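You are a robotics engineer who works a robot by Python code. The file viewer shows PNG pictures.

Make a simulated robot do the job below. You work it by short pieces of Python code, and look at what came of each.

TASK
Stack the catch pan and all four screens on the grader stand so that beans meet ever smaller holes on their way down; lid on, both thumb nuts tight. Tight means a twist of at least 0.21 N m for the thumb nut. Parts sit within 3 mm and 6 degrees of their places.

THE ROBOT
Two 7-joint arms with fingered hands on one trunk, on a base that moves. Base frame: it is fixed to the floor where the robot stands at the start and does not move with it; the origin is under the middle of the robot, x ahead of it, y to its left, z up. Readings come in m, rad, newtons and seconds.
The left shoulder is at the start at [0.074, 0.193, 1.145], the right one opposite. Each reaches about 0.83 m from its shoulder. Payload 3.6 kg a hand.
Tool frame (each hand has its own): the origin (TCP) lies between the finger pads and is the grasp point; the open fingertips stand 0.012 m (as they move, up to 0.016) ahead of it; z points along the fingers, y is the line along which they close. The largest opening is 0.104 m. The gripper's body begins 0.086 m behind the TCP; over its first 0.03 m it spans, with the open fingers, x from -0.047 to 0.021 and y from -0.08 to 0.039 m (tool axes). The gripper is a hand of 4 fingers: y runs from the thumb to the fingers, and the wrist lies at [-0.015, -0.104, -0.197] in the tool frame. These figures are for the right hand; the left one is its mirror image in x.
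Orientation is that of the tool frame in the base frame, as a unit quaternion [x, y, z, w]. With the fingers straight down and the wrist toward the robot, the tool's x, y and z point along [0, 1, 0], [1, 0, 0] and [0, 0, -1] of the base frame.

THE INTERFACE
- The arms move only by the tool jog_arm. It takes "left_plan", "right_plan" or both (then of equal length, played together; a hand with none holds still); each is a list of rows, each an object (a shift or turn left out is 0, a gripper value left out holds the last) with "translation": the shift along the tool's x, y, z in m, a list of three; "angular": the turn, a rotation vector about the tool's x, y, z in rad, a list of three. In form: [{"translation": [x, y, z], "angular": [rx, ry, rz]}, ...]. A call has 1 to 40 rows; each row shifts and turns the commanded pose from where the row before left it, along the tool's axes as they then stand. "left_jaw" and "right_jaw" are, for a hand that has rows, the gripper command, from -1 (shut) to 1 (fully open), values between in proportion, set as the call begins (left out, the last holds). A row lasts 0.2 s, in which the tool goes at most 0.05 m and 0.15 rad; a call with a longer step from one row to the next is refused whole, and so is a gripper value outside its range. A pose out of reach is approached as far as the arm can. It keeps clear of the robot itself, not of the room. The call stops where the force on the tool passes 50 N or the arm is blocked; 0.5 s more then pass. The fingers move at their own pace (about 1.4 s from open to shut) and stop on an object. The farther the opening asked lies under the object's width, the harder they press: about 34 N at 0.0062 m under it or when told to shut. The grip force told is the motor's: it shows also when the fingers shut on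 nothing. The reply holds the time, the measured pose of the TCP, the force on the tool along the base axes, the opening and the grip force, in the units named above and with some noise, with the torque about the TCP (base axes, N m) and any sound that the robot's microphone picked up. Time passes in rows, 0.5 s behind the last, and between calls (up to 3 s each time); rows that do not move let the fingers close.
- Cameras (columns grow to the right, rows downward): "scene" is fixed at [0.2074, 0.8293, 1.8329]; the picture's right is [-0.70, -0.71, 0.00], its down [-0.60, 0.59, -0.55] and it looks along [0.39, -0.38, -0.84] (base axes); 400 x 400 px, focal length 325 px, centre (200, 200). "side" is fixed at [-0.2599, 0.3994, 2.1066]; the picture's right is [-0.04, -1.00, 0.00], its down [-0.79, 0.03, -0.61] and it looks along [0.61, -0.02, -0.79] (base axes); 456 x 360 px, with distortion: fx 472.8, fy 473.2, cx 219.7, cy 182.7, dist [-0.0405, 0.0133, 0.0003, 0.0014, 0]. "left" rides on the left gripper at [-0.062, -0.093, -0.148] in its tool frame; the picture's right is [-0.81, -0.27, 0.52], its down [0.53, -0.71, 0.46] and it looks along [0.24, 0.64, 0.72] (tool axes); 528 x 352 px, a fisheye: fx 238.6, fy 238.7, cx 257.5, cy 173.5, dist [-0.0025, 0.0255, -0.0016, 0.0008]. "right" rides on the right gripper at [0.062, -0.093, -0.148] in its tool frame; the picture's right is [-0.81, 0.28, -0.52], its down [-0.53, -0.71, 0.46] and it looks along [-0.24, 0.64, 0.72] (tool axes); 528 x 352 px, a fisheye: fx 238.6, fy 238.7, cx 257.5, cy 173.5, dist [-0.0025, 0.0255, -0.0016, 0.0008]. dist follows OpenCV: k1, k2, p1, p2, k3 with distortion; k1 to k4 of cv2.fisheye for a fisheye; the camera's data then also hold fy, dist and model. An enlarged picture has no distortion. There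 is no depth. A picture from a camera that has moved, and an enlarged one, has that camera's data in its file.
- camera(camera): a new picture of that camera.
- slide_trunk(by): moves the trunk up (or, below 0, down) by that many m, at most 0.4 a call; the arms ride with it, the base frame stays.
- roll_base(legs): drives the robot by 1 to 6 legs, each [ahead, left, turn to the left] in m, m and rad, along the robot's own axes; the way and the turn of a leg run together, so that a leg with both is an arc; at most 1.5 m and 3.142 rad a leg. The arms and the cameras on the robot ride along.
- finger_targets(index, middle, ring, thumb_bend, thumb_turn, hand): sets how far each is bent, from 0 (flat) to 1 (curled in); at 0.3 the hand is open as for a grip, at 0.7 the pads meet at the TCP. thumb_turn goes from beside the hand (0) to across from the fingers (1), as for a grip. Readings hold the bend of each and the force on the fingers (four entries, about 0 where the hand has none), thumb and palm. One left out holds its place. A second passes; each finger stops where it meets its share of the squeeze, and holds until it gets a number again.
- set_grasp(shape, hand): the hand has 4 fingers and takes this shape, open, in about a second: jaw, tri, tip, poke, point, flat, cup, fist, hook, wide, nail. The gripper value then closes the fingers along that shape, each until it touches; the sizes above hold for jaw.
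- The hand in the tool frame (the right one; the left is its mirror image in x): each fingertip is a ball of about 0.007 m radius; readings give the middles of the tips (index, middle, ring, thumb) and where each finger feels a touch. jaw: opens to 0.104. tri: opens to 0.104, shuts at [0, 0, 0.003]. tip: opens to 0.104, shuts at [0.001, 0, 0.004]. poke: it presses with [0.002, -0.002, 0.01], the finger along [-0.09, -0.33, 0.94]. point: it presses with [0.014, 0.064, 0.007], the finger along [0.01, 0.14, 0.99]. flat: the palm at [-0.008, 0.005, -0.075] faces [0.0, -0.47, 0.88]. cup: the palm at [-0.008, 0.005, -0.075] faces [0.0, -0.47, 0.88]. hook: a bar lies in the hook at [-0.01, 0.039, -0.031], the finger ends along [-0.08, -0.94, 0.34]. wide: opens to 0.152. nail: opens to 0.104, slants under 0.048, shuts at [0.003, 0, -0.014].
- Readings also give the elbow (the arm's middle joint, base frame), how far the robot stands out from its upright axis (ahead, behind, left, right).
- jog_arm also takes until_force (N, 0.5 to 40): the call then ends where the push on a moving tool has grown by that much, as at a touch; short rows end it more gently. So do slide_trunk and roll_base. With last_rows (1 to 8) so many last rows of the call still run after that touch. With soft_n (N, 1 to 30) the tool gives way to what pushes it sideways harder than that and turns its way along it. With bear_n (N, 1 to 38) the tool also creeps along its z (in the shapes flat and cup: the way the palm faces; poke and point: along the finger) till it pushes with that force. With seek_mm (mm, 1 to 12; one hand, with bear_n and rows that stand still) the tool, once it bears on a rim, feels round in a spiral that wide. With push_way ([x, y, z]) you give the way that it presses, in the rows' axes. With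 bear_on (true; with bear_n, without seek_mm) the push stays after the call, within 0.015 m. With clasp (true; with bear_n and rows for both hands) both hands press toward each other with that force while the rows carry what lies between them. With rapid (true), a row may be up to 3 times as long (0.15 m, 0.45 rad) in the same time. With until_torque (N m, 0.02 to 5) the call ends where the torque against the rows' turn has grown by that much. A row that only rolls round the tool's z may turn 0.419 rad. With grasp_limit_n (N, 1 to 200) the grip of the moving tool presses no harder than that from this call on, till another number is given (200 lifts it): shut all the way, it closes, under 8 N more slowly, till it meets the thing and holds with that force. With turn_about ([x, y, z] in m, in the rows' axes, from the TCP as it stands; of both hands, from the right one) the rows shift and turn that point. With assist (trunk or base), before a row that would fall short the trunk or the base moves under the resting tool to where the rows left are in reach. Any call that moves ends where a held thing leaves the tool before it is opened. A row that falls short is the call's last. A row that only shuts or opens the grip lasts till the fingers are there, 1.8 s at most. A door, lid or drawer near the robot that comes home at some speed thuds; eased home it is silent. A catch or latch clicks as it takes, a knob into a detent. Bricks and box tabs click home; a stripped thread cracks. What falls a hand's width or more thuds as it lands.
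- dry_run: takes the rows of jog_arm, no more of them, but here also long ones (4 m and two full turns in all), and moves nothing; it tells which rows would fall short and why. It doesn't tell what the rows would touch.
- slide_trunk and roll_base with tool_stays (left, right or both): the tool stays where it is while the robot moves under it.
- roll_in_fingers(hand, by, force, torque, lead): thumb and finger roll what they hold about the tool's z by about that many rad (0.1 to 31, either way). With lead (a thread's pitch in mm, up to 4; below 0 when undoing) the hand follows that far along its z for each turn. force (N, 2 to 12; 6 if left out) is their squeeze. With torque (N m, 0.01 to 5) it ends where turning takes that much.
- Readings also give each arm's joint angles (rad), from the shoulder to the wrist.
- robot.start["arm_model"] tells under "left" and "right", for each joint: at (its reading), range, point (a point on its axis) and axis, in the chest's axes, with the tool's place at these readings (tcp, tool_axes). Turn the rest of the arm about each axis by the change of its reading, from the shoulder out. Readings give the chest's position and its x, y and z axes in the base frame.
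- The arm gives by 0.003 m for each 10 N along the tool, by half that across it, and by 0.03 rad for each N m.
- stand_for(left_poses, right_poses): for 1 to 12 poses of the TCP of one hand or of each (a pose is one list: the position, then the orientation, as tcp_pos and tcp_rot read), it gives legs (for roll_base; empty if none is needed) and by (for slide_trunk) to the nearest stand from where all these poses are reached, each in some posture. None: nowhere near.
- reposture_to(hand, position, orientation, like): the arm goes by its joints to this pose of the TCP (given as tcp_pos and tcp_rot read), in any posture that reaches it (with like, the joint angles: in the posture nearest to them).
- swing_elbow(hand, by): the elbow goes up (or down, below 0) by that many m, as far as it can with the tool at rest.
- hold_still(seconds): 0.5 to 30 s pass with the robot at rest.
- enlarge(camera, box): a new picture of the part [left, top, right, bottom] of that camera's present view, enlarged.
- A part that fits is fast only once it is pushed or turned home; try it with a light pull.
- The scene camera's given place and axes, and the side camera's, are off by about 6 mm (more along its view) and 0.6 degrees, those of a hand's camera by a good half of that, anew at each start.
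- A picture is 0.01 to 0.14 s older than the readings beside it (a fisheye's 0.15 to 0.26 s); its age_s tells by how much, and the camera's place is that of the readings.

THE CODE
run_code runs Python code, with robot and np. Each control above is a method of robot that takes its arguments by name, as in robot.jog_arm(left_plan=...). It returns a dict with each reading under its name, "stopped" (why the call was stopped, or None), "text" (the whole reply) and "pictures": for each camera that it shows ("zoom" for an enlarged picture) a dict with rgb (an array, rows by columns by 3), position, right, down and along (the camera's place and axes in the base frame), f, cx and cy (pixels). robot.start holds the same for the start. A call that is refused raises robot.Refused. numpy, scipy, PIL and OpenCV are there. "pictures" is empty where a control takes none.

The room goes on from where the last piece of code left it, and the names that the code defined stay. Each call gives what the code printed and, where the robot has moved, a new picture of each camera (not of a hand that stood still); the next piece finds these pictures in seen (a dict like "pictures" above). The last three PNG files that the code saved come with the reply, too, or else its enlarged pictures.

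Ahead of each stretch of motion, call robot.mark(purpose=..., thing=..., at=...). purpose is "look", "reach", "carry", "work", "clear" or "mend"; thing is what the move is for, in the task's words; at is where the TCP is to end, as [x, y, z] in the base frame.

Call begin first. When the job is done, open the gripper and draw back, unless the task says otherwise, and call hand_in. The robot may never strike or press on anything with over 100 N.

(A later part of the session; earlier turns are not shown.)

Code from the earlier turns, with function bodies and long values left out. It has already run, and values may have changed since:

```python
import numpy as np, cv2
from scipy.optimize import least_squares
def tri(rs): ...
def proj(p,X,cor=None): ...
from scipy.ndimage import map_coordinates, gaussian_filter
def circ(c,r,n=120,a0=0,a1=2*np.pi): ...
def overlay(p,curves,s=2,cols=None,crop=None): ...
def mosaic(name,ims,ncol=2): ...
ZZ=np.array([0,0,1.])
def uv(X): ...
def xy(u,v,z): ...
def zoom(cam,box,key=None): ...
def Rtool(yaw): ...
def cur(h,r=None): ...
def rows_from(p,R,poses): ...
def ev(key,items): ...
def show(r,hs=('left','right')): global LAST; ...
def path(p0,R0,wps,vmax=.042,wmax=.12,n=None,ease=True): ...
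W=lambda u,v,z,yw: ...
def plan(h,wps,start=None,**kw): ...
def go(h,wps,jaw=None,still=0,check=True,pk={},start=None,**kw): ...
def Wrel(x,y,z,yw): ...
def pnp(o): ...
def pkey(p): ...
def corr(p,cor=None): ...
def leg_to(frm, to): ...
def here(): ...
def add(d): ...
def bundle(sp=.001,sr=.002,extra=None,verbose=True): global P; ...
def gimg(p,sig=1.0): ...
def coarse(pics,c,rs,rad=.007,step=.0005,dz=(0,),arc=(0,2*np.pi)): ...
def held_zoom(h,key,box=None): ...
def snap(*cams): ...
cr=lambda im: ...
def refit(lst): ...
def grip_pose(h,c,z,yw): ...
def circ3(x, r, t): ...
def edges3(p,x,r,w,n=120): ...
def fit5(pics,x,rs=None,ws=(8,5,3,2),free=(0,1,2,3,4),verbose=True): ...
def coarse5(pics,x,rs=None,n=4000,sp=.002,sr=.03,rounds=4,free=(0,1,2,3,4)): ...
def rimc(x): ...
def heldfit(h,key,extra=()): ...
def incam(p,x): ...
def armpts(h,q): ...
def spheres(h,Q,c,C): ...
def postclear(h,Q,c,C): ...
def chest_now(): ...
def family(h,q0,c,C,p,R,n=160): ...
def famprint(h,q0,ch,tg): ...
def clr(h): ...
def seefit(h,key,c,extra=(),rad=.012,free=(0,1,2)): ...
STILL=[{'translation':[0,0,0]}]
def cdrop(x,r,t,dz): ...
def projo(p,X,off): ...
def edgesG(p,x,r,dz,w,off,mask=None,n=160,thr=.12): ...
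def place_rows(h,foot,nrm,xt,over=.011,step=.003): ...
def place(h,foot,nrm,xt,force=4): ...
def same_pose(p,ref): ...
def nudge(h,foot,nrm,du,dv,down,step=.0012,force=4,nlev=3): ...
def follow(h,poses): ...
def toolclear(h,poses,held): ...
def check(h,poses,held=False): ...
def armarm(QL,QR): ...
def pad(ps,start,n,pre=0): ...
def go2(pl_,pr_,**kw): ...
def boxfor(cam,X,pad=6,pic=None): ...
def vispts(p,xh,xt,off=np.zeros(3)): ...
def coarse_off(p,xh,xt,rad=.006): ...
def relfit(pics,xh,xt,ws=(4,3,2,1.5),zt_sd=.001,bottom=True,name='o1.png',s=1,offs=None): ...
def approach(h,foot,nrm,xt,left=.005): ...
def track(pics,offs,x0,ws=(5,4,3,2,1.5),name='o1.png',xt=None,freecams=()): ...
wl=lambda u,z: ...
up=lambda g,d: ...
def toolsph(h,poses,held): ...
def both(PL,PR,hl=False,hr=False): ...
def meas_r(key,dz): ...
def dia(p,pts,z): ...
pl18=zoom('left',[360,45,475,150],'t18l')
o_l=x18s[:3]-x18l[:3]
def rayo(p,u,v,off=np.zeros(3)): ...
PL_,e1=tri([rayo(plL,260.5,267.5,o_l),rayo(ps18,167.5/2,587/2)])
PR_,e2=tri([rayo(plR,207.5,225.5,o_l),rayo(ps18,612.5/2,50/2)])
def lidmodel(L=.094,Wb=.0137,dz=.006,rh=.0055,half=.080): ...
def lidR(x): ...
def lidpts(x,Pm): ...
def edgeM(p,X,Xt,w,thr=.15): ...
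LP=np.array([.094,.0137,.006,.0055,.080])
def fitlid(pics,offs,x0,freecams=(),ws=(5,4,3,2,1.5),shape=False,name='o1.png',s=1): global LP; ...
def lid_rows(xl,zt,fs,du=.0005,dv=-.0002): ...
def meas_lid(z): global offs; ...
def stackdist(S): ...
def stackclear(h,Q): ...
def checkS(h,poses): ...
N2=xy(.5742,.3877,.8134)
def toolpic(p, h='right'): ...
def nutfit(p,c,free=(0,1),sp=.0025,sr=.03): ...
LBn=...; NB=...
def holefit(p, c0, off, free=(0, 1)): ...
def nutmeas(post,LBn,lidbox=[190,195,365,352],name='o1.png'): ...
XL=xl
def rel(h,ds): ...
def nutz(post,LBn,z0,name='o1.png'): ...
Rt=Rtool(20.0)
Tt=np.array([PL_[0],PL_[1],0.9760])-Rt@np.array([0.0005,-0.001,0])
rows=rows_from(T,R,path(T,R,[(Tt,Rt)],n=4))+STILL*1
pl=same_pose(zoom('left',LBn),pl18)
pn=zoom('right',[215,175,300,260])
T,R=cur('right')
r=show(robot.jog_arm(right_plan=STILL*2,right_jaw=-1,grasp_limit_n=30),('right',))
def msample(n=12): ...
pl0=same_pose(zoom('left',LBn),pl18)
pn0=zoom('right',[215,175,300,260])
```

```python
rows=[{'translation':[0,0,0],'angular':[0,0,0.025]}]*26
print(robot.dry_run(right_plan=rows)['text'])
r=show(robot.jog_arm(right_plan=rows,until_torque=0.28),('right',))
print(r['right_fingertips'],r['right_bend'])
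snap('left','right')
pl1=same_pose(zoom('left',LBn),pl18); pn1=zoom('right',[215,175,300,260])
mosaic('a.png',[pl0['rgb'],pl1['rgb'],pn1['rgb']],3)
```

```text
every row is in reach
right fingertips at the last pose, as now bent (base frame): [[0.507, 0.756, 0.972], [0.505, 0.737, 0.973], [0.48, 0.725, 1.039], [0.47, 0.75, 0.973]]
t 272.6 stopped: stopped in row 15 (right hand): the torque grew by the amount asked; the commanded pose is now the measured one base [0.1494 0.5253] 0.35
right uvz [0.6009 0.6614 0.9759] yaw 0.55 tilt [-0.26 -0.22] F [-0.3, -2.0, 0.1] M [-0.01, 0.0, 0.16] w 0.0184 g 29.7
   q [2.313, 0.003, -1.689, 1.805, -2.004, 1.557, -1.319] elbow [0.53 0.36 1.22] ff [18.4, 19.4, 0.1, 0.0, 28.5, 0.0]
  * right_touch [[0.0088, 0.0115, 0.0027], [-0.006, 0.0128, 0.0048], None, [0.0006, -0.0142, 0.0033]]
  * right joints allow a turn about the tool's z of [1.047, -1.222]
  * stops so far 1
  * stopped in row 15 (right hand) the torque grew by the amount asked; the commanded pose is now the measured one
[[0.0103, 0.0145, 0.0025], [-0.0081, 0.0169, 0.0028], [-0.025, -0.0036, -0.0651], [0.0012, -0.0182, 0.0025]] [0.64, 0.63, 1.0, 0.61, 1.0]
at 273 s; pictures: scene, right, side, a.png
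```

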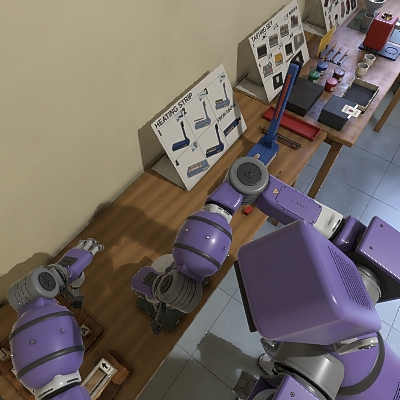

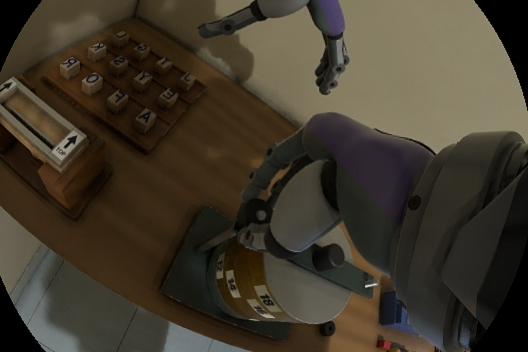

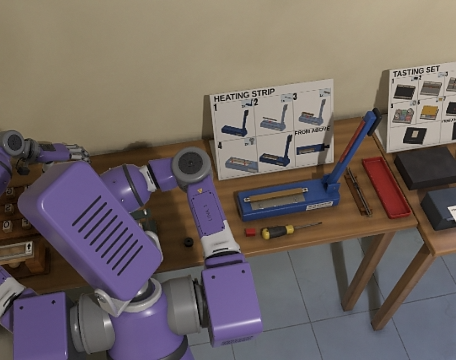

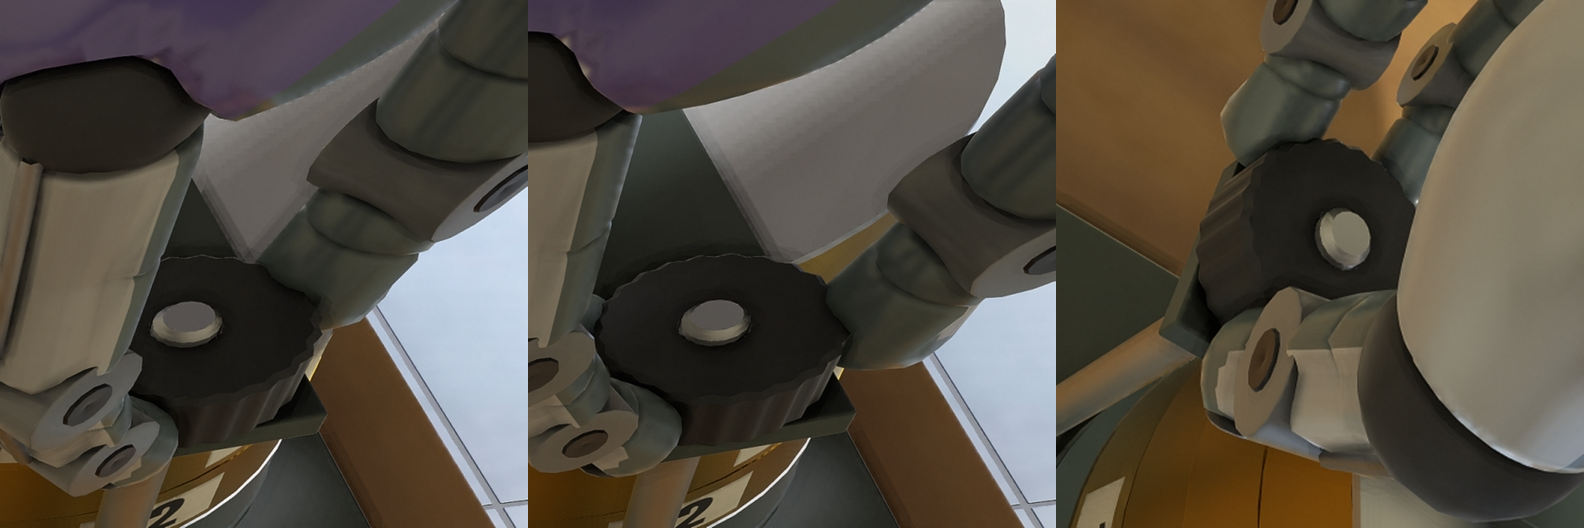

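```python
r=show(robot.hold_still(seconds=0.5),('right',))
m0=r['right_moment'][2]
need=float(np.clip(0.33-m0,0.15,0.31)); print('left',m0,'ask',need)
rows=[{'translation':[0,0,0],'angular':[0,0,0.025]}]*16
r=show(robot.jog_arm(right_plan=rows,until_torque=need),('right',))
print(r['right_fingertips'],r['right_bend'])
snap('left','right')
pl2=same_pose(zoom('left',LBn),pl18); pn2=zoom('right',[215,175,300,260])
mosaic('a.png',[pl1['rgb'],pl2['rgb'],pn2['rgb']],3)
```

```text
t 273.1 stopped: None base [0.1493 0.5254] 0.35
right uvz [0.6009 0.6612 0.9759] yaw 0.55 tilt [-0.26 -0.22] F [0.1, -2.5, 0.3] M [-0.02, 0.04, 0.17] w 0.0184 g 30.4
   q [2.313, 0.003, -1.689, 1.805, -2.002, 1.557, -1.318] elbow [0.53 0.36 1.22] ff [18.4, 19.5, 0.0, 0.0, 28.6, 0.0]
  * left_mean force [-0.2, 0.39, 0.19]
  * right_mean force [-0.21, -3.11, 0.12]
  * right_touch [[0.0091, 0.0106, 0.0029], [-0.0053, 0.0143, 0.0042], None, [0.0009, -0.0152, 0.0024]]
  * stops so far 1
left 0.17 ask 0.16
t 275.1 stopped: stopped in row 7 (right hand): the torque grew by the amount asked; the commanded pose is now the measured one base [0.1493 0.5254] 0.35
right uvz [0.5996 0.6622 0.9757] yaw -6.35 tilt [-0.07  0.09] F [-0.2, 0.6, 0.4] M [-0.02, 0.01, 0.33] w 0.0184 g 29.2
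   q [2.279, -0.033, -1.66, 1.768, -2.009, 1.658, -1.234] elbow [0.53 0.37 1.2 ] ff [17.6, 13.8, 0.1, 0.1, 28.1, 0.1]
  * right_touch [[0.0078, 0.0124, 0.002], [-0.0067, 0.0135, 0.0039], None, [-0.0014, -0.014, 0.0026]]
  * right joints allow a turn about the tool's z of [1.047, -1.396]
  * stops so far 1
  * stopped in row 7 (right hand) the torque grew by the amount asked; the commanded pose is now the measured one
[[0.0103, 0.0145, 0.0025], [-0.009, 0.0183, 0.0034], [-0.025, -0.0036, -0.0651], [-0.0009, -0.0178, 0.0033]] [0.64, 0.62, 1.0, 0.62, 1.0]
at 275 s; pictures: scene, right, side, a.png
```

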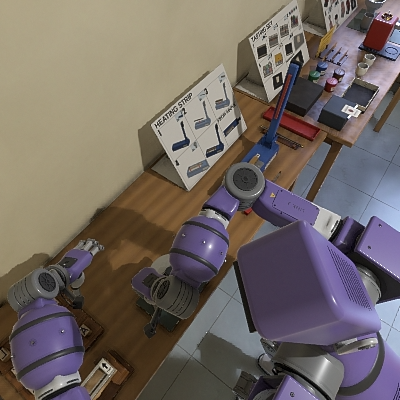

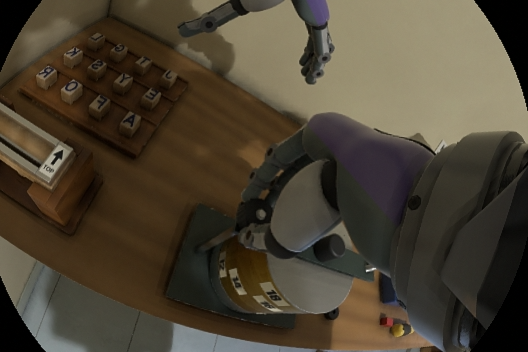

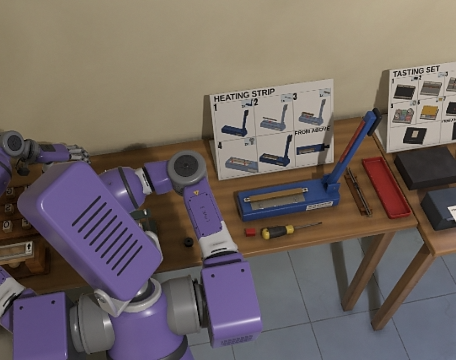

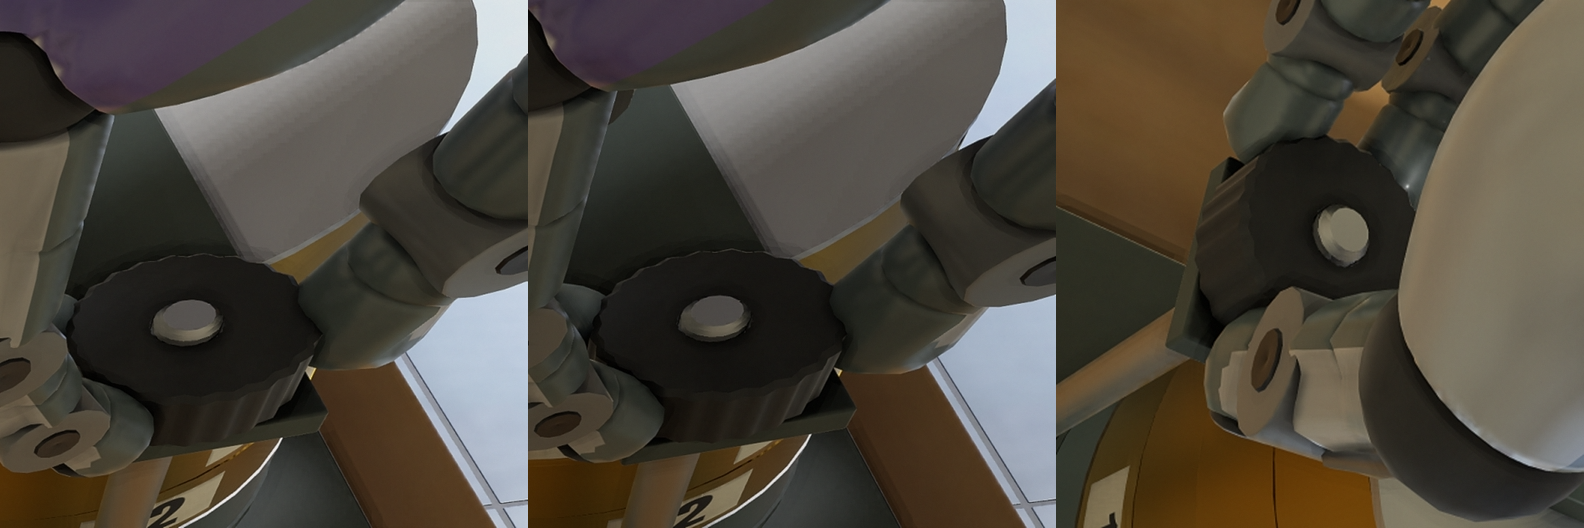

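```python
print(LP)
T,R=cur('right'); n2=uv(N2); print(n2)
wps=[(T+[0,0,.022],R),W(0.597,0.63,1.022,2),W(0.585,0.50,1.03,20),W(0.576,0.41,0.99,33),W(n2[0],n2[1],0.92,35),W(n2[0],n2[1],0.86,35)]
P=path(T,R,wps); print(len(P)); 
for p,Rr in P: print(np.round(uv(p),3),end=' ')
print(checkS('right',P))
rows=STILL*2+rows_from(T,R,P)
print(robot.dry_run(right_plan=rows)['text'])
```

```text
[0.0939 0.0139 0.0058 0.0054 0.0801]
[0.5742 0.3877 0.8134]
13
[0.6   0.662 0.99 ] [0.599 0.652 1.013] [0.596 0.624 1.023] [0.593 0.585 1.027] [0.589 0.546 1.029] [0.586 0.506 1.03 ] [0.582 0.467 1.024] [0.578 0.431 1.008] [0.575 0.404 0.98 ] [0.574 0.39  0.943] [0.574 0.388 0.904] [0.574 0.388 0.874] [0.574 0.388 0.86 ] arm-stack [ 72  95 102 105 112 113 112 112 107  96  86  83  83]
0.07182658100148537
every row is in reach
right fingertips at the last pose, as now bent (base frame): [[0.508, 0.491, 0.857], [0.524, 0.48, 0.857], [0.519, 0.453, 0.925], [0.492, 0.461, 0.857]]
at 275 s; pictures: scene, side
```

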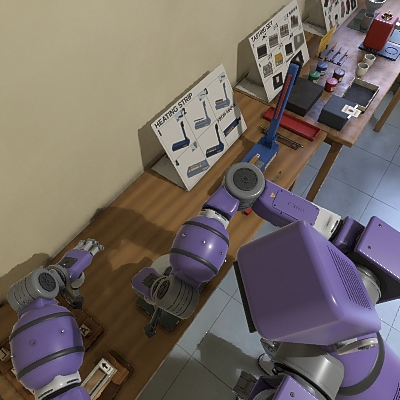

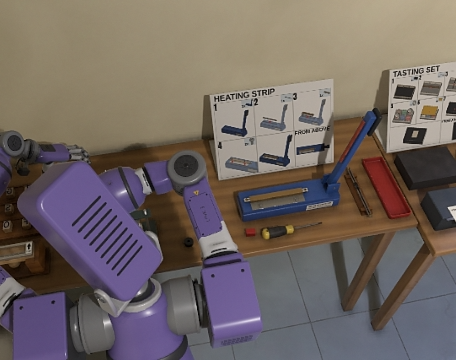

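```python
T,R=cur('right')
robot.mark(purpose='clear',thing='left thumb nut',at=[float(x) for x in T])
r=show(robot.jog_arm(right_plan=STILL,right_jaw=-0.1),('right',))
T,R=cur('right')
wps[0]=(T+[0,0,.024],R)
robot.mark(purpose='reach',thing='second thumb nut',at=[float(x) for x in xy(n2[0],n2[1],0.8128)])
r=go('right',wps,pk=dict(vmax=.038))
r=show(robot.set_grasp(shape='tip',hand='right'),('right',))
snap('left','right','scene')
pz=zoom('left',[400,20,500,180]); 
b=boxfor('right',circ(N2,.025,20)); print(b)
pn=toolpic(zoom('right',b))
mosaic('a.png',[pz['rgb'],overlay(pn,[circ(N2,.0042,30),circ(N2,.0146,60)],s=1)],2)
```

```text
t 276.6 stopped: None base [0.1493 0.5254] 0.35
right uvz [0.5997 0.6618 0.9756] yaw -6.83 tilt [-0.16  0.02] F [0.2, 0.5, -0.5] M [-0.01, -0.03, -0.02] w 0.0472 g 0.1
   q [2.279, -0.037, -1.658, 1.765, -2.007, 1.663, -1.225] elbow [0.53 0.37 1.2 ] ff [0.1, 0.0, 0.0, 0.1, 0.0, 0.0]
  * left_mean force [0.12, 0.11, 0.02]
  * right_mean force [0.2, 0.44, 0.01]
  * right joints allow a turn about the tool's z of [1.047, -1.396]
  * stops so far 1
t 279.8 stopped: None base [0.1493 0.5254] 0.35
right uvz [0.5751 0.3888 0.859 ] yaw 34.74 tilt [ 0.1  -0.06] F [0.1, -0.4, -0.2] M [-0.01, 0.0, 0.03] w 0.047 g 0.0
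   q [1.871, 1.145, -1.698, 2.327, -2.316, 0.899, -2.339] elbow [0.38 0.06 1.11] ff [0.1, 0.0, 0.0, 0.1, 0.0, 0.0]
  * right joints allow a turn about the tool's z of [5.76, -0.349]
  * stops so far 1
t 280.7 stopped: None base [0.1493 0.5254] 0.35
right uvz [0.5751 0.3889 0.8595] yaw 34.85 tilt [ 0.1  -0.06] F [0.9, -0.1, 0.9] M [0.01, 0.03, 0.05] w 0.0987 g 0.0
   q [1.873, 1.145, -1.698, 2.327, -2.316, 0.899, -2.339] elbow [0.38 0.06 1.11] ff [0.0, 0.0, 0.0, 0.0, 0.0, 0.1]
  * stops so far 1
[np.float64(199.40122523473386), np.float64(200.80847010653065), np.float64(259.32858073661845), np.float64(263.96125159758697)]
at 281 s; pictures: scene, right, side, a.png
```

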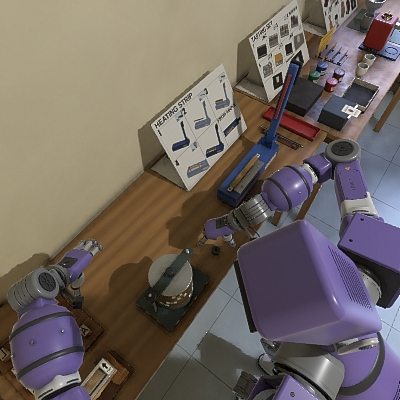

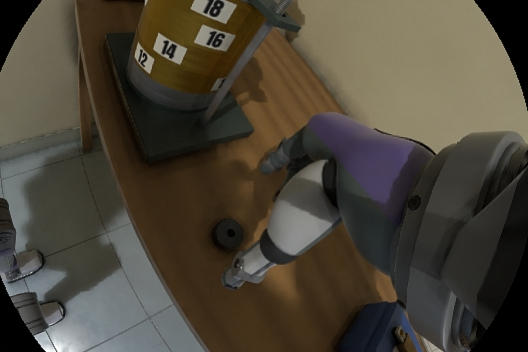

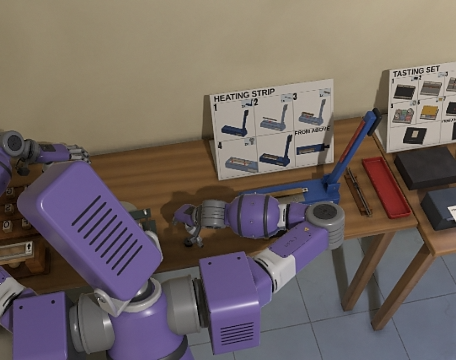

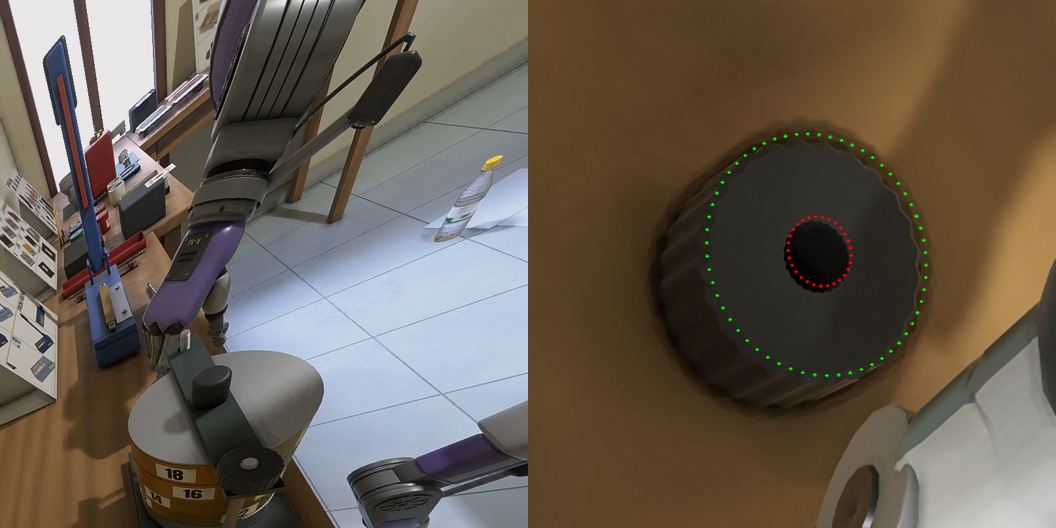

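```python
r1,x1=holefit(pn,N2,np.zeros(3)); N2b=x1[:3].copy(); print('N2',uv(N2b))
snap('left')
LBr=boxfor('left',circ(PR_-o_l,.022,20),pad=4); print(LBr)
LBl=boxfor('left',lidpts(XL,lidmodel(*LP)[0])-o_l,pad=6)
pA=same_pose(zoom('left',LBl),pl18); pB=same_pose(zoom('left',LBr),pl18)
X=lidpts(XL,lidmodel(*LP)[0])
# right camera: the post and lid from below
pC=toolpic(zoom('right',[215,0,315,130]))
postm=lambda P:[circ(P,.003,24),circ(P-[0,0,.001],.004,24)]
mosaic('a.png',[overlay(pA,[X-o_l],s=1),overlay(pB,[a-o_l for a in postm(PR_)]+[X-o_l],s=1),overlay(pC,[X,np.array([PR_-[0,0,z] for z in np.arange(0,.17,.005)])],s=1)],3)
```

```text
N2 [0.5735 0.3873 0.8134]
[np.float64(371.60475485649874), np.float64(18.133247668494334), np.float64(413.65801380924756), np.float64(44.220998893053974)]
at 281 s; pictures: a.png
```

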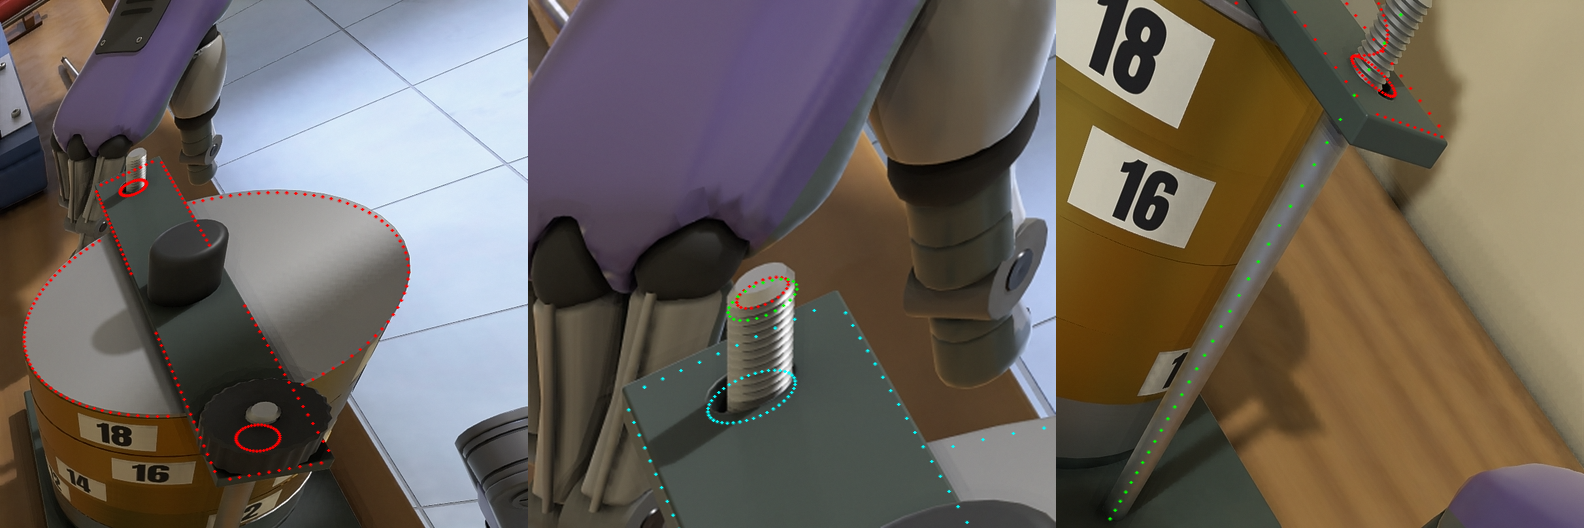

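```python
pD=zoom('right',[235,0,305,45]); pE=zoom('right',[120,0,270,130]); pF=zoom('scene',[130,235,225,340])
mosaic('a.png',[pD['rgb'],pE['rgb'],pF['rgb']],3)
def lidfit(p,o,X0,free=(0,1,2)):
    Pm,Tg=lidmodel(*LP); x=np.array(X0,float); free=list(free)
    for w in (6,4,3,2):
        e=edgeM(p,lidpts(x,Pm)-o,lidpts(x,Pm+1e-4*Tg)-o,w)
        def f(y):
            xx=x.copy(); xx[free]=y; return ((proj(p,lidpts(xx,Pm[e[0]])-o)-e[1])*e[2]).sum(1)
        s=least_squares(f,x[free],loss='cauchy',f_scale=.6,x_scale=.01); x[free]=s.x
    return x,len(s.fun),np.mean(abs(s.fun)<.8)
for fr in [(0,1,5),(0,1,2,5),(0,1,2,3,4,5)]:
    x,n,q=lidfit(pA,o_l,XL,fr); print(fr,np.round(uv(x[:3]-XL[:3])*1000,2),np.round(np.degrees(x[3:]-XL[3:]),2),n,round(q,2))
```

```text
(0, 1, 5) [-0.45 -0.15  0.  ] [ 0.    0.   -0.14] 153 0.6
(0, 1, 2, 5) [0.22 0.57 1.79] [ 0.    0.   -0.17] 212 0.72
(0, 1, 2, 3, 4, 5) [0.14 0.84 1.67] [-0.37 -0.08 -0.  ] 218 0.73
at 281 s; pictures: a.png
```

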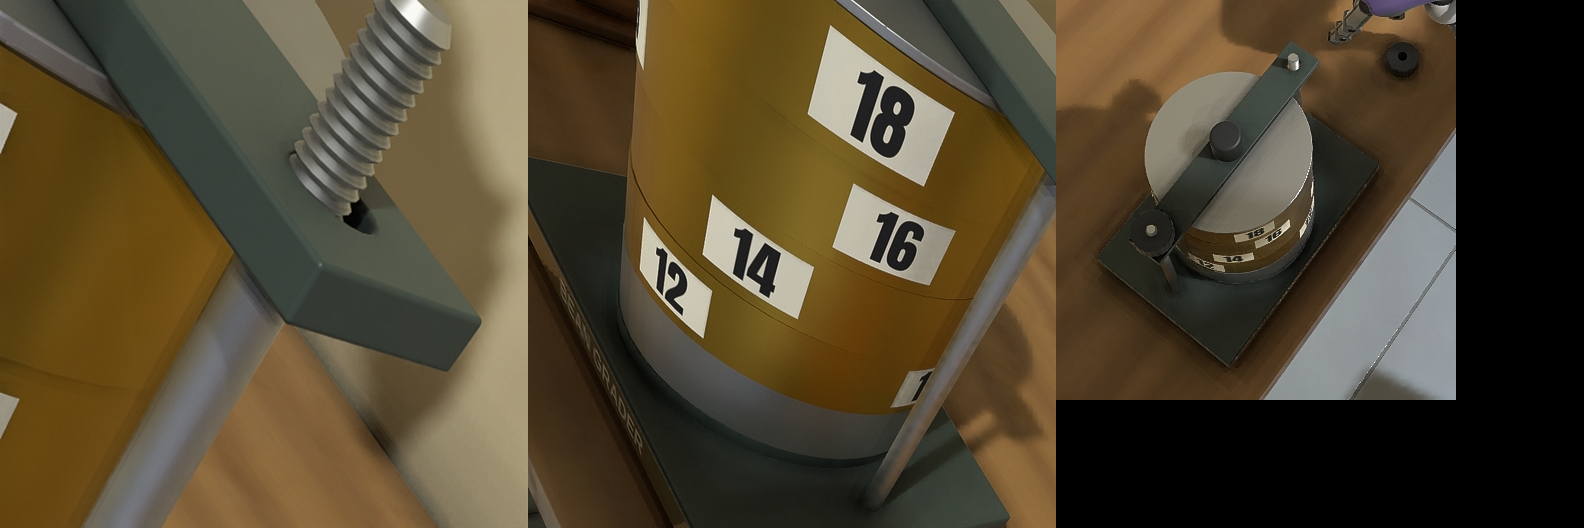

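```python
T,R=cur('right'); Rt=Rtool(35.0)
Tt=np.array([N2b[0],N2b[1],0.8130])-Rt@np.array([0.0002,-0.0009,0])
robot.mark(purpose='reach',thing='second thumb nut',at=[float(x) for x in Tt])
rows=rows_from(T,R,path(T,R,[(Tt+[0,0,.025],Rt),(Tt,Rt)],n=5))+STILL
r=show(robot.jog_arm(right_plan=rows,right_jaw=-0.08),('right',))
T,R=cur('right')
pn=toolpic(zoom('right',NB)); r1,x1=holefit(pn,N2b,np.zeros(3)); print('nut in tool',R.T@(x1[:3]-T),R.T@(N2b-T))
mosaic('a.png',[overlay(pn,[circ(x1[:3],.0042,30),circ(x1[:3],.0146,60)],s=1)],1)
```

```text
t 282.3 stopped: None base [0.1493 0.5254] 0.35
right uvz [0.575  0.3872 0.8135] yaw 35.36 tilt [-0.1   0.06] F [-0.8, 0.0, -0.9] M [0.0, 0.0, -0.02] w 0.0472 g 0.1
   q [1.785, 1.11, -1.765, 2.253, -2.463, 0.812, -2.293] elbow [0.38 0.07 1.1 ] ff [0.0, 0.1, 0.1, 0.1, 0.0, 0.0]
  * right joints allow a turn about the tool's z of [5.76, -0.349]
  * stops so far 1
nut in tool [ 0.     -0.0013  0.0001] [ 0.0009 -0.0012  0.0001]
at 282 s; pictures: scene, right, side, a.png
```

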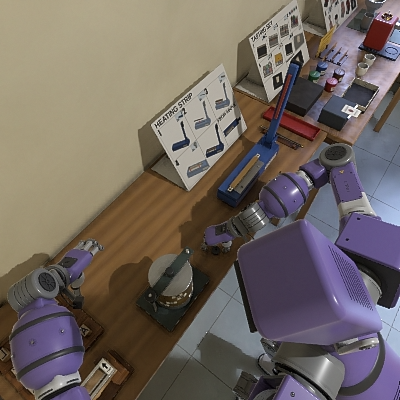

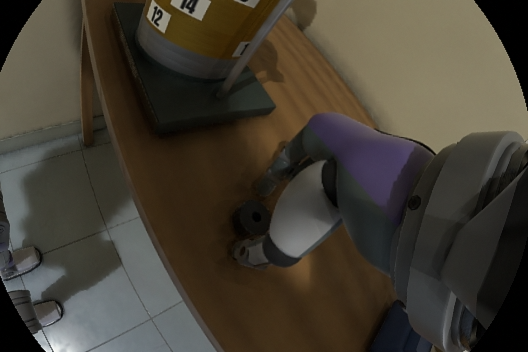

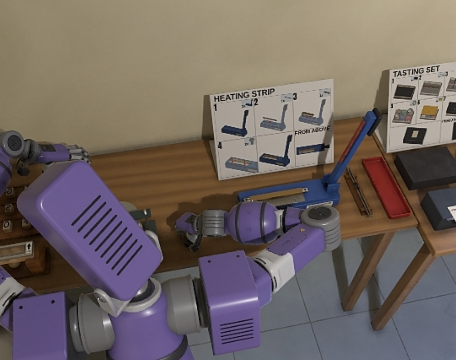

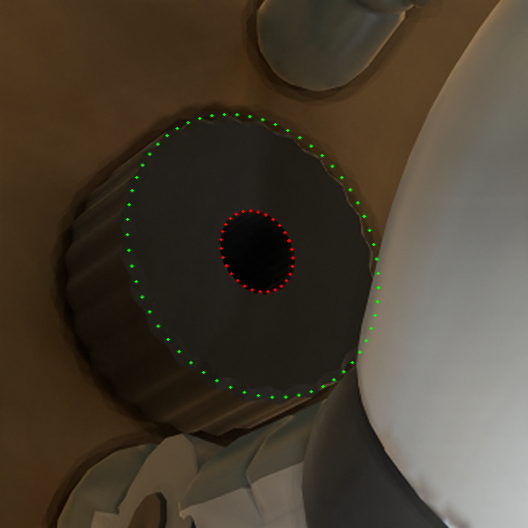

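```python
r=show(robot.jog_arm(right_plan=STILL*2,right_jaw=-1,grasp_limit_n=12),('right',))
print(r['right_fingertips'],r.get('right_touch'))
T,R=cur('right'); pr=uv(PR_)
Rt=Rtool(30.0); Tt=np.array([PR_[0],PR_[1],1.003])-Rt@np.array([0.0002,-0.0012,0])
t=uv(T)
wps=[(T+[0,0,.05],R),W(t[0]+.003,t[1]+.010,0.95,33),W(t[0]+.012,t[1]+.045,1.008,31),W(pr[0]-.004,pr[1]-.02,1.016,30),(Tt,Rt)]
P=path(T,R,wps,vmax=.035)
for p,Rr in P: print(np.round(uv(p),3),end=' ')
print(checkS('right',P)); print(robot.dry_run(right_plan=rows_from(T,R,P))['text'])
snap('right'); pn=toolpic(zoom('right',NB)); r1,x1=holefit(pn,N2b,np.zeros(3)); print('nut in tool',R.T@(x1[:3]-T))
mosaic('a.png',[overlay(pn,[circ(x1[:3],.0042,30),circ(x1[:3],.0146,60)],s=1)],1)
```

```text
t 284.0 stopped: None base [0.1493 0.5254] 0.35
right uvz [0.5751 0.3872 0.8138] yaw 35.36 tilt [0. 0.] F [0.5, 0.1, -0.3] M [0.0, -0.02, -0.01] w 0.0248 g 11.5
   q [1.785, 1.11, -1.765, 2.255, -2.463, 0.812, -2.293] elbow [0.38 0.07 1.1 ] ff [11.0, 0.0, 0.0, 0.0, 10.9, 0.0]
  * left_mean force [0.03, 0.14, -0.17]
  * right_mean force [-0.08, -0.18, 0.04]
  * right_touch [[0.0001, 0.0149, 0.0037], None, None, [0.0, -0.0139, 0.0031]]
  * right joints allow a turn about the tool's z of [5.76, -0.349]
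  * stops so far 1
[[0.0, 0.0191, 0.0037], [-0.0085, -0.0038, -0.0514], [-0.0257, -0.0084, -0.0596], [0.0011, -0.0199, 0.0032]] [[0.0001, 0.0149, 0.0037], None, None, [0.0, -0.0139, 0.0031]]
[0.575 0.387 0.825] [0.575 0.387 0.848] [0.575 0.388 0.879] [0.576 0.39  0.91 ] [0.577 0.395 0.94 ] [0.58  0.403 0.97 ] [0.584 0.418 0.996] [0.59  0.444 1.011] [0.596 0.474 1.016] [0.601 0.495 1.01 ] [0.603 0.503 1.003] arm-stack [ 88  84  83  84  90 100 109 108 102  93  85]
0.0833732735352965
every row is in reach
right fingertips at the last pose, as now bent (base frame): [[0.53, 0.603, 0.998], [0.518, 0.582, 1.054], [0.526, 0.567, 1.061], [0.5, 0.579, 0.999]]
nut in tool [-0.0001  0.0009  0.0004]
at 284 s; pictures: scene, right, side, a.png
```

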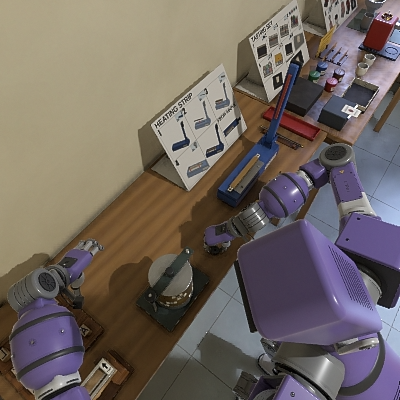

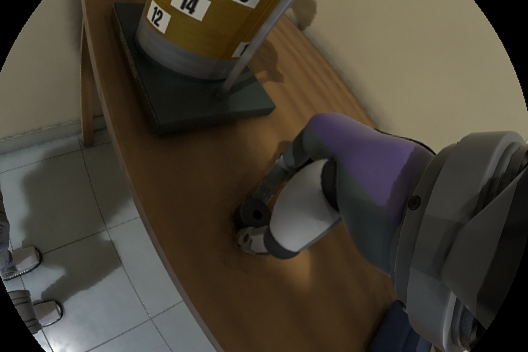

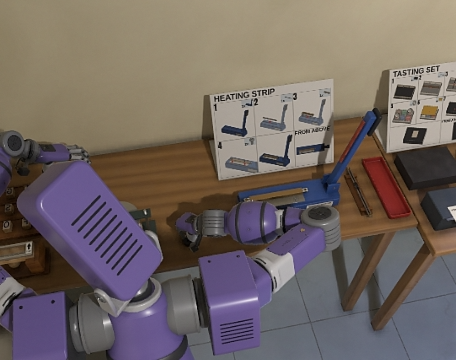

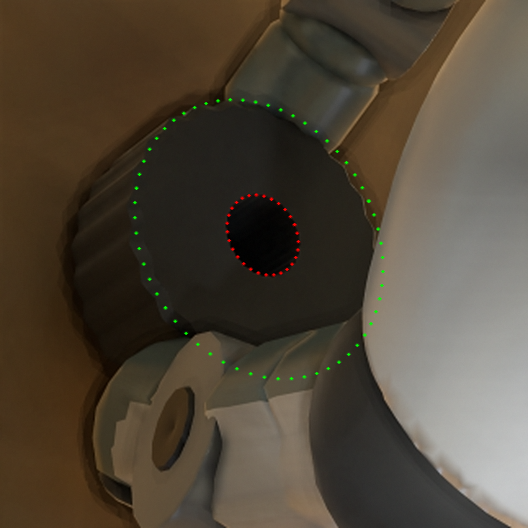

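```python
Tt=np.array([PR_[0],PR_[1],1.003])-Rt@np.array([0.0,0.0003,0])
wps[-1]=(Tt,Rt)
robot.mark(purpose='carry',thing='second thumb nut',at=[float(x) for x in Tt-[0,0,.022]])
r=go('right',wps,still=2,pk=dict(vmax=.035))
snap('left','right')
T,R=cur('right'); cn=T+R@np.array([0,.0003,0])
LBr=boxfor('left',np.vstack([circ(cn-o_l,.02,20),circ(PR_-o_l-[0,0,.016],.016,20)]),pad=2); print(LBr)
pB=same_pose(zoom('left',LBr),pl18); pn=toolpic(zoom('right',NB))
mosaic('a.png',[overlay(pB,[circ(cn,.0042,30)-o_l,circ(cn,.0146,60)-o_l,circ(PR_,.003,24)-o_l],s=1),overlay(pn,[circ(cn,.0042,30),circ(cn,.0146,60),circ(PR_,.003,24)],s=1)],2)
```

```text
t 286.7 stopped: None base [0.1493 0.5254] 0.35
right uvz [0.6004 0.501  1.0027] yaw 29.72 tilt [0.16 0.03] F [0.1, 0.5, -1.0] M [0.01, 0.01, 0.01] w 0.0241 g 12.6
   q [2.227, 0.719, -1.539, 2.234, -1.972, 1.267, -2.061] elbow [0.48 0.15 1.18] ff [10.9, 0.0, 0.0, 0.0, 10.9, 0.1]
  * left_mean force [0.47, -0.6, 0.53]
  * right_mean force [0.03, 0.27, 0.26]
  * right_touch [[0.0004, 0.016, 0.004], None, None, [0.0006, -0.0143, 0.0029]]
  * right joints allow a turn about the tool's z of [5.585, -0.524]
  * stops so far 1
[np.float64(371.1503553992063), np.float64(4.873300262015761), np.float64(408.57070734052525), np.float64(50.24973831859336)]
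at 287 s; pictures: scene, right, side, a.png
```

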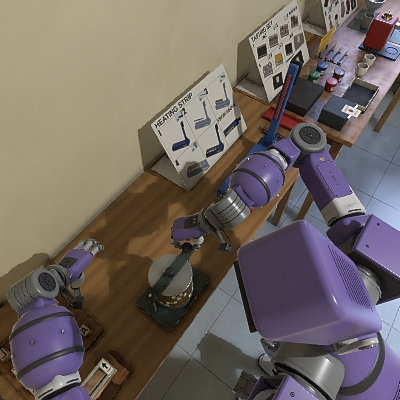

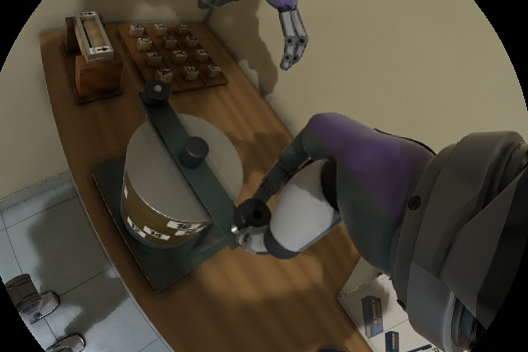

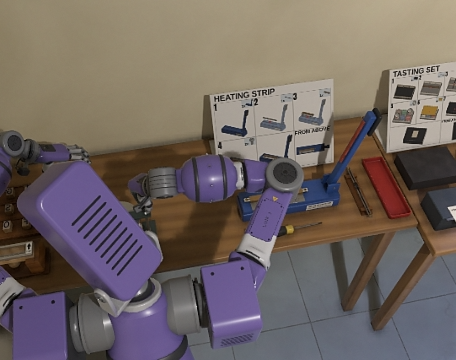

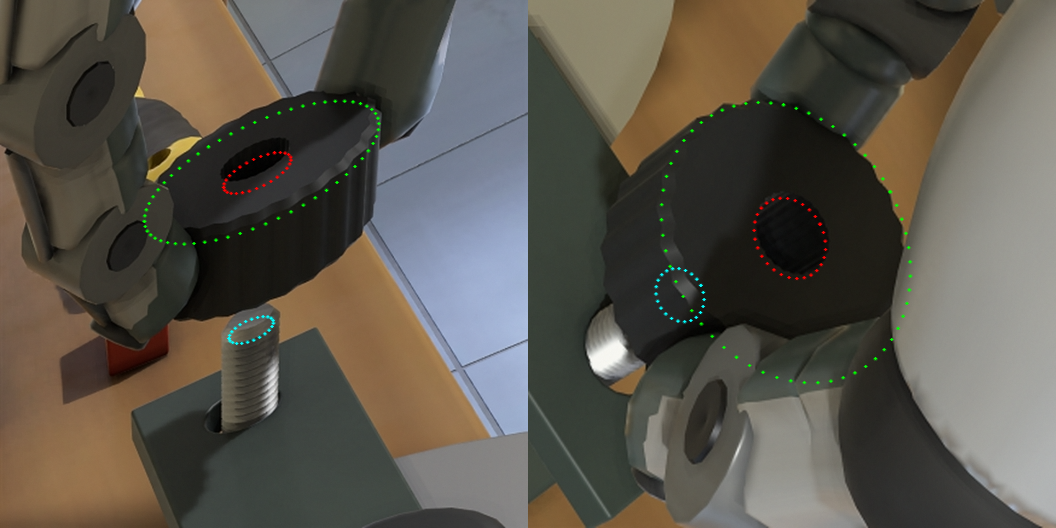

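```python
def camoff(p,o0):
    Pm,Tg=lidmodel(*LP); X=lidpts(XL,Pm); g=np.arange(-.004,.00401,.0005); D=o0+np.array([[a,b,z] for a in g for b in g for z in g[::2]])
    q=proj(p,(X[None,::2]-D[:,None]).reshape(-1,3))-.5; off=D[map_coordinates(np.minimum(gimg(p),.25),[q[:,1],q[:,0]],order=1).reshape(len(D),-1).mean(1).argmax()]
    for w in (4,3,2,1.5):
        e=edgeM(p,X-off,lidpts(XL,Pm+1e-4*Tg)-off,w)
        s=least_squares(lambda o:((proj(p,X[e[0]]-o)-e[1])*e[2]).sum(1),off,loss='cauchy',f_scale=.6,x_scale=.01); off=s.x
    print('off',np.round((off-o0)*1000,1),len(s.fun),np.mean(abs(s.fun)<.8).round(2)); return off
X=lidpts(XL,lidmodel(*LP)[0])
def cyl(P,o,cam,r=.004,z0=0.001,z1=.015):
    c,_=corr(cam); d=(P-o)-c; n=np.cross(d,ZZ); n/=np.linalg.norm(n)
    return np.array([P-o+s*r*n-[0,0,z] for s in (1,-1) for z in np.arange(z0,z1,.001)])
def meas2(name='o1.png'):
    T,R=cur('right'); cn=T+R@np.array([0,.0003,0])
    snap('left','right')
    RB=boxfor('right',X,pad=8)
    pa=toolpic(zoom('right',RB)); pn=toolpic(zoom('right',[215,185,285,255])); pA=same_pose(zoom('left',LBl),pl18); pB=same_pose(zoom('left',LBr),pl18)
    oR=camoff(pa,np.zeros(3)); oL=camoff(pA,o_l)
    r1,x1=holefit(pn,cn,np.zeros(3)); r1=(r1[0]+oR,r1[1]); r2,x2=holefit(pB,cn+oR,oL)
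    Xn,e=tri([r1,r2]); print('nut top',uv(Xn),e,'post-nut (mm)',np.round(uv(PR_-Xn)*1000,2),'in tool',R.T@(Xn-oR-T))
    cs=lambda o,cam:[circ(Xn,.0042,30)-o,circ(Xn,.0146,60)-o,circ(Xn-[0,0,.013],.0148,60)-o,np.vstack([circ(PR_,.003,30)-o,cyl(PR_,o,cam)]),X-o]
    mosaic(name,[overlay(pa,[X-oR,circ(PL_,.003,20)-oR],s=1),overlay(pA,[X-oL,circ(PL_,.003,20)-oL],s=1),overlay(pn,cs(oR,pn),s=1),overlay(pB,cs(oL,pB),s=1)],2)
    return Xn,oR,oL,pa,pn,pA,pB
Xn,oR,oL,pa,pn,pA,pB=meas2()
```

```text
off [-0.   1.2  0.7] 202 0.91
off [-0.1 -1.  -2.1] 193 0.77
nut top [0.6011 0.5026 1.0039] [np.float64(0.1), np.float64(0.1)] post-nut (mm) [  0.29  -0.29 -24.17] in tool [ 0.      0.0007 -0.0004]
at 287 s; pictures: o1.png
```

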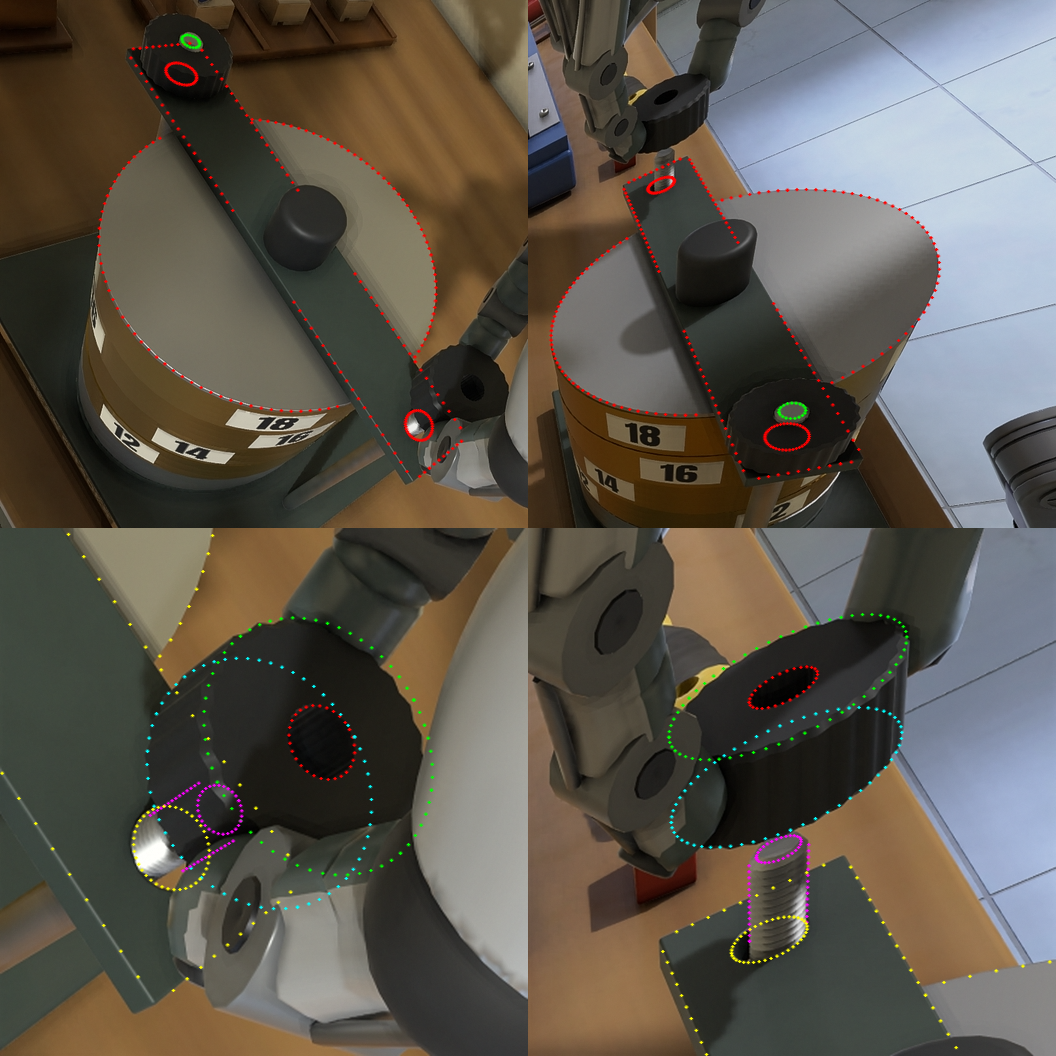

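```python
d=PR_-Xn; d[2]=0
ds=[d*min(1,(k+1)/2)+[0,0,-z] for k,z in enumerate([.004,.008,.011,.014,.017,.020,.0225,.025])]
r=show(robot.jog_arm(right_plan=rel('right',ds),until_force=3),('right',))
print(r['right_fingertips'])
snap('left','right')
pB=same_pose(zoom('left',LBr),pl18); pn=toolpic(zoom('right',[215,185,285,255]))
mosaic('a.png',[pB['rgb'],pn['rgb']],2)
```

```text
t 288.9 stopped: stopped in row 8 (right hand): the force on the tool changed by as much as was asked; the commanded pose now lies on the row's line, as far along as the tool got base [0.1493 0.5254] 0.35
right uvz [0.6016 0.5003 0.9817] yaw 29.87 tilt [0.13 0.19] F [-0.7, -0.4, 0.2] M [0.04, 0.03, -0.01] w 0.0225 g 12.4
   q [2.211, 0.723, -1.583, 2.241, -2.025, 1.236, -2.042] elbow [0.48 0.15 1.18] ff [11.1, 0.0, 0.1, 0.0, 11.4, 0.1]
  * right_touch [[0.0009, 0.0137, 0.0039], None, None, [0.0014, -0.015, 0.0027]]
  * right joints allow a turn about the tool's z of [5.585, -0.524]
  * stops so far 1
  * stopped in row 8 (right hand) the force on the tool changed by as much as was asked; the commanded pose now lies on the row's line, as far along as the tool got
[[-0.0004, 0.0184, 0.0032], [-0.009, -0.0016, -0.0588], [-0.025, -0.0043, -0.0655], [0.0005, -0.0197, 0.0023]]
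at 289 s; pictures: scene, right, side, a.png
```

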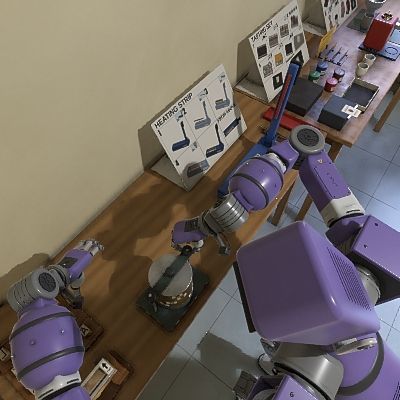

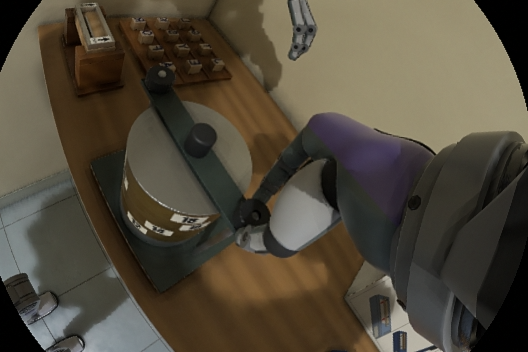

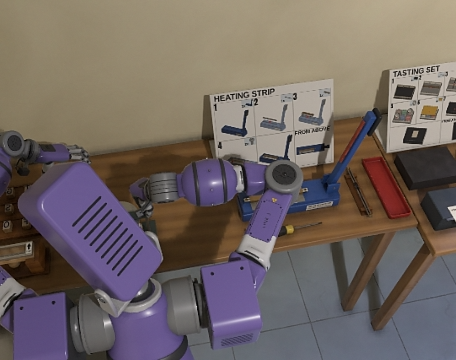

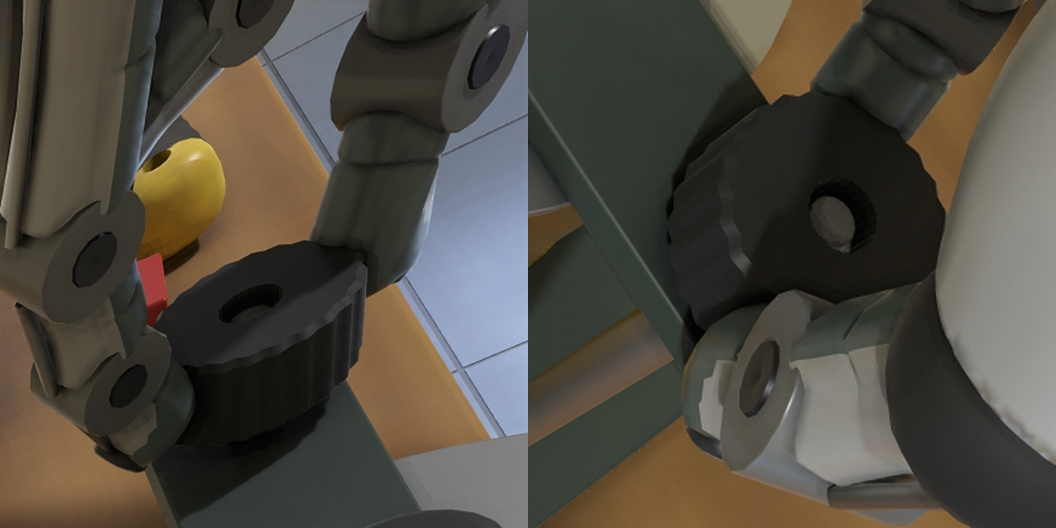

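```python
T,R=cur('right')
robot.mark(purpose='work',thing='right thumb nut',at=[float(x) for x in T-[0,0,.0045]])
pB0=pB
r=show(robot.roll_in_fingers(hand='right',by=22.0,lead=1.6,force=6,torque=0.08),('right',))
print(r['right_fingertips'])
snap('left','right')
pB=same_pose(zoom('left',LBr),pl18); pn=toolpic(zoom('right',[215,185,285,255]))
mosaic('a.png',[pB0['rgb'],pB['rgb'],pn['rgb']],3)
```

```text
t 334.6 stopped: the twist at the wrist rose to the torque asked for base [0.1493 0.5254] 0.35
right uvz [0.6031 0.5011 0.9789] yaw 29.87 tilt [0.13 0.19] F [-0.2, -0.1, 0.7] M [0.0, 0.01, -0.02] w 0.034 g 0.0
   q [2.203, 0.723, -1.588, 2.243, -2.039, 1.234, -2.039] elbow [0.48 0.15 1.17] ff [0.0, 0.0, 0.0, 0.1, 0.1, 0.0]
  * stops so far 1
  * fingers rolled 17.488
  * strokes 23
[[-0.0006, 0.023, 0.004], [-0.008, -0.0028, -0.052], [-0.0252, -0.0069, -0.0592], [0.0029, -0.0241, 0.0031]]
at 335 s; pictures: scene, right, side, a.png
```

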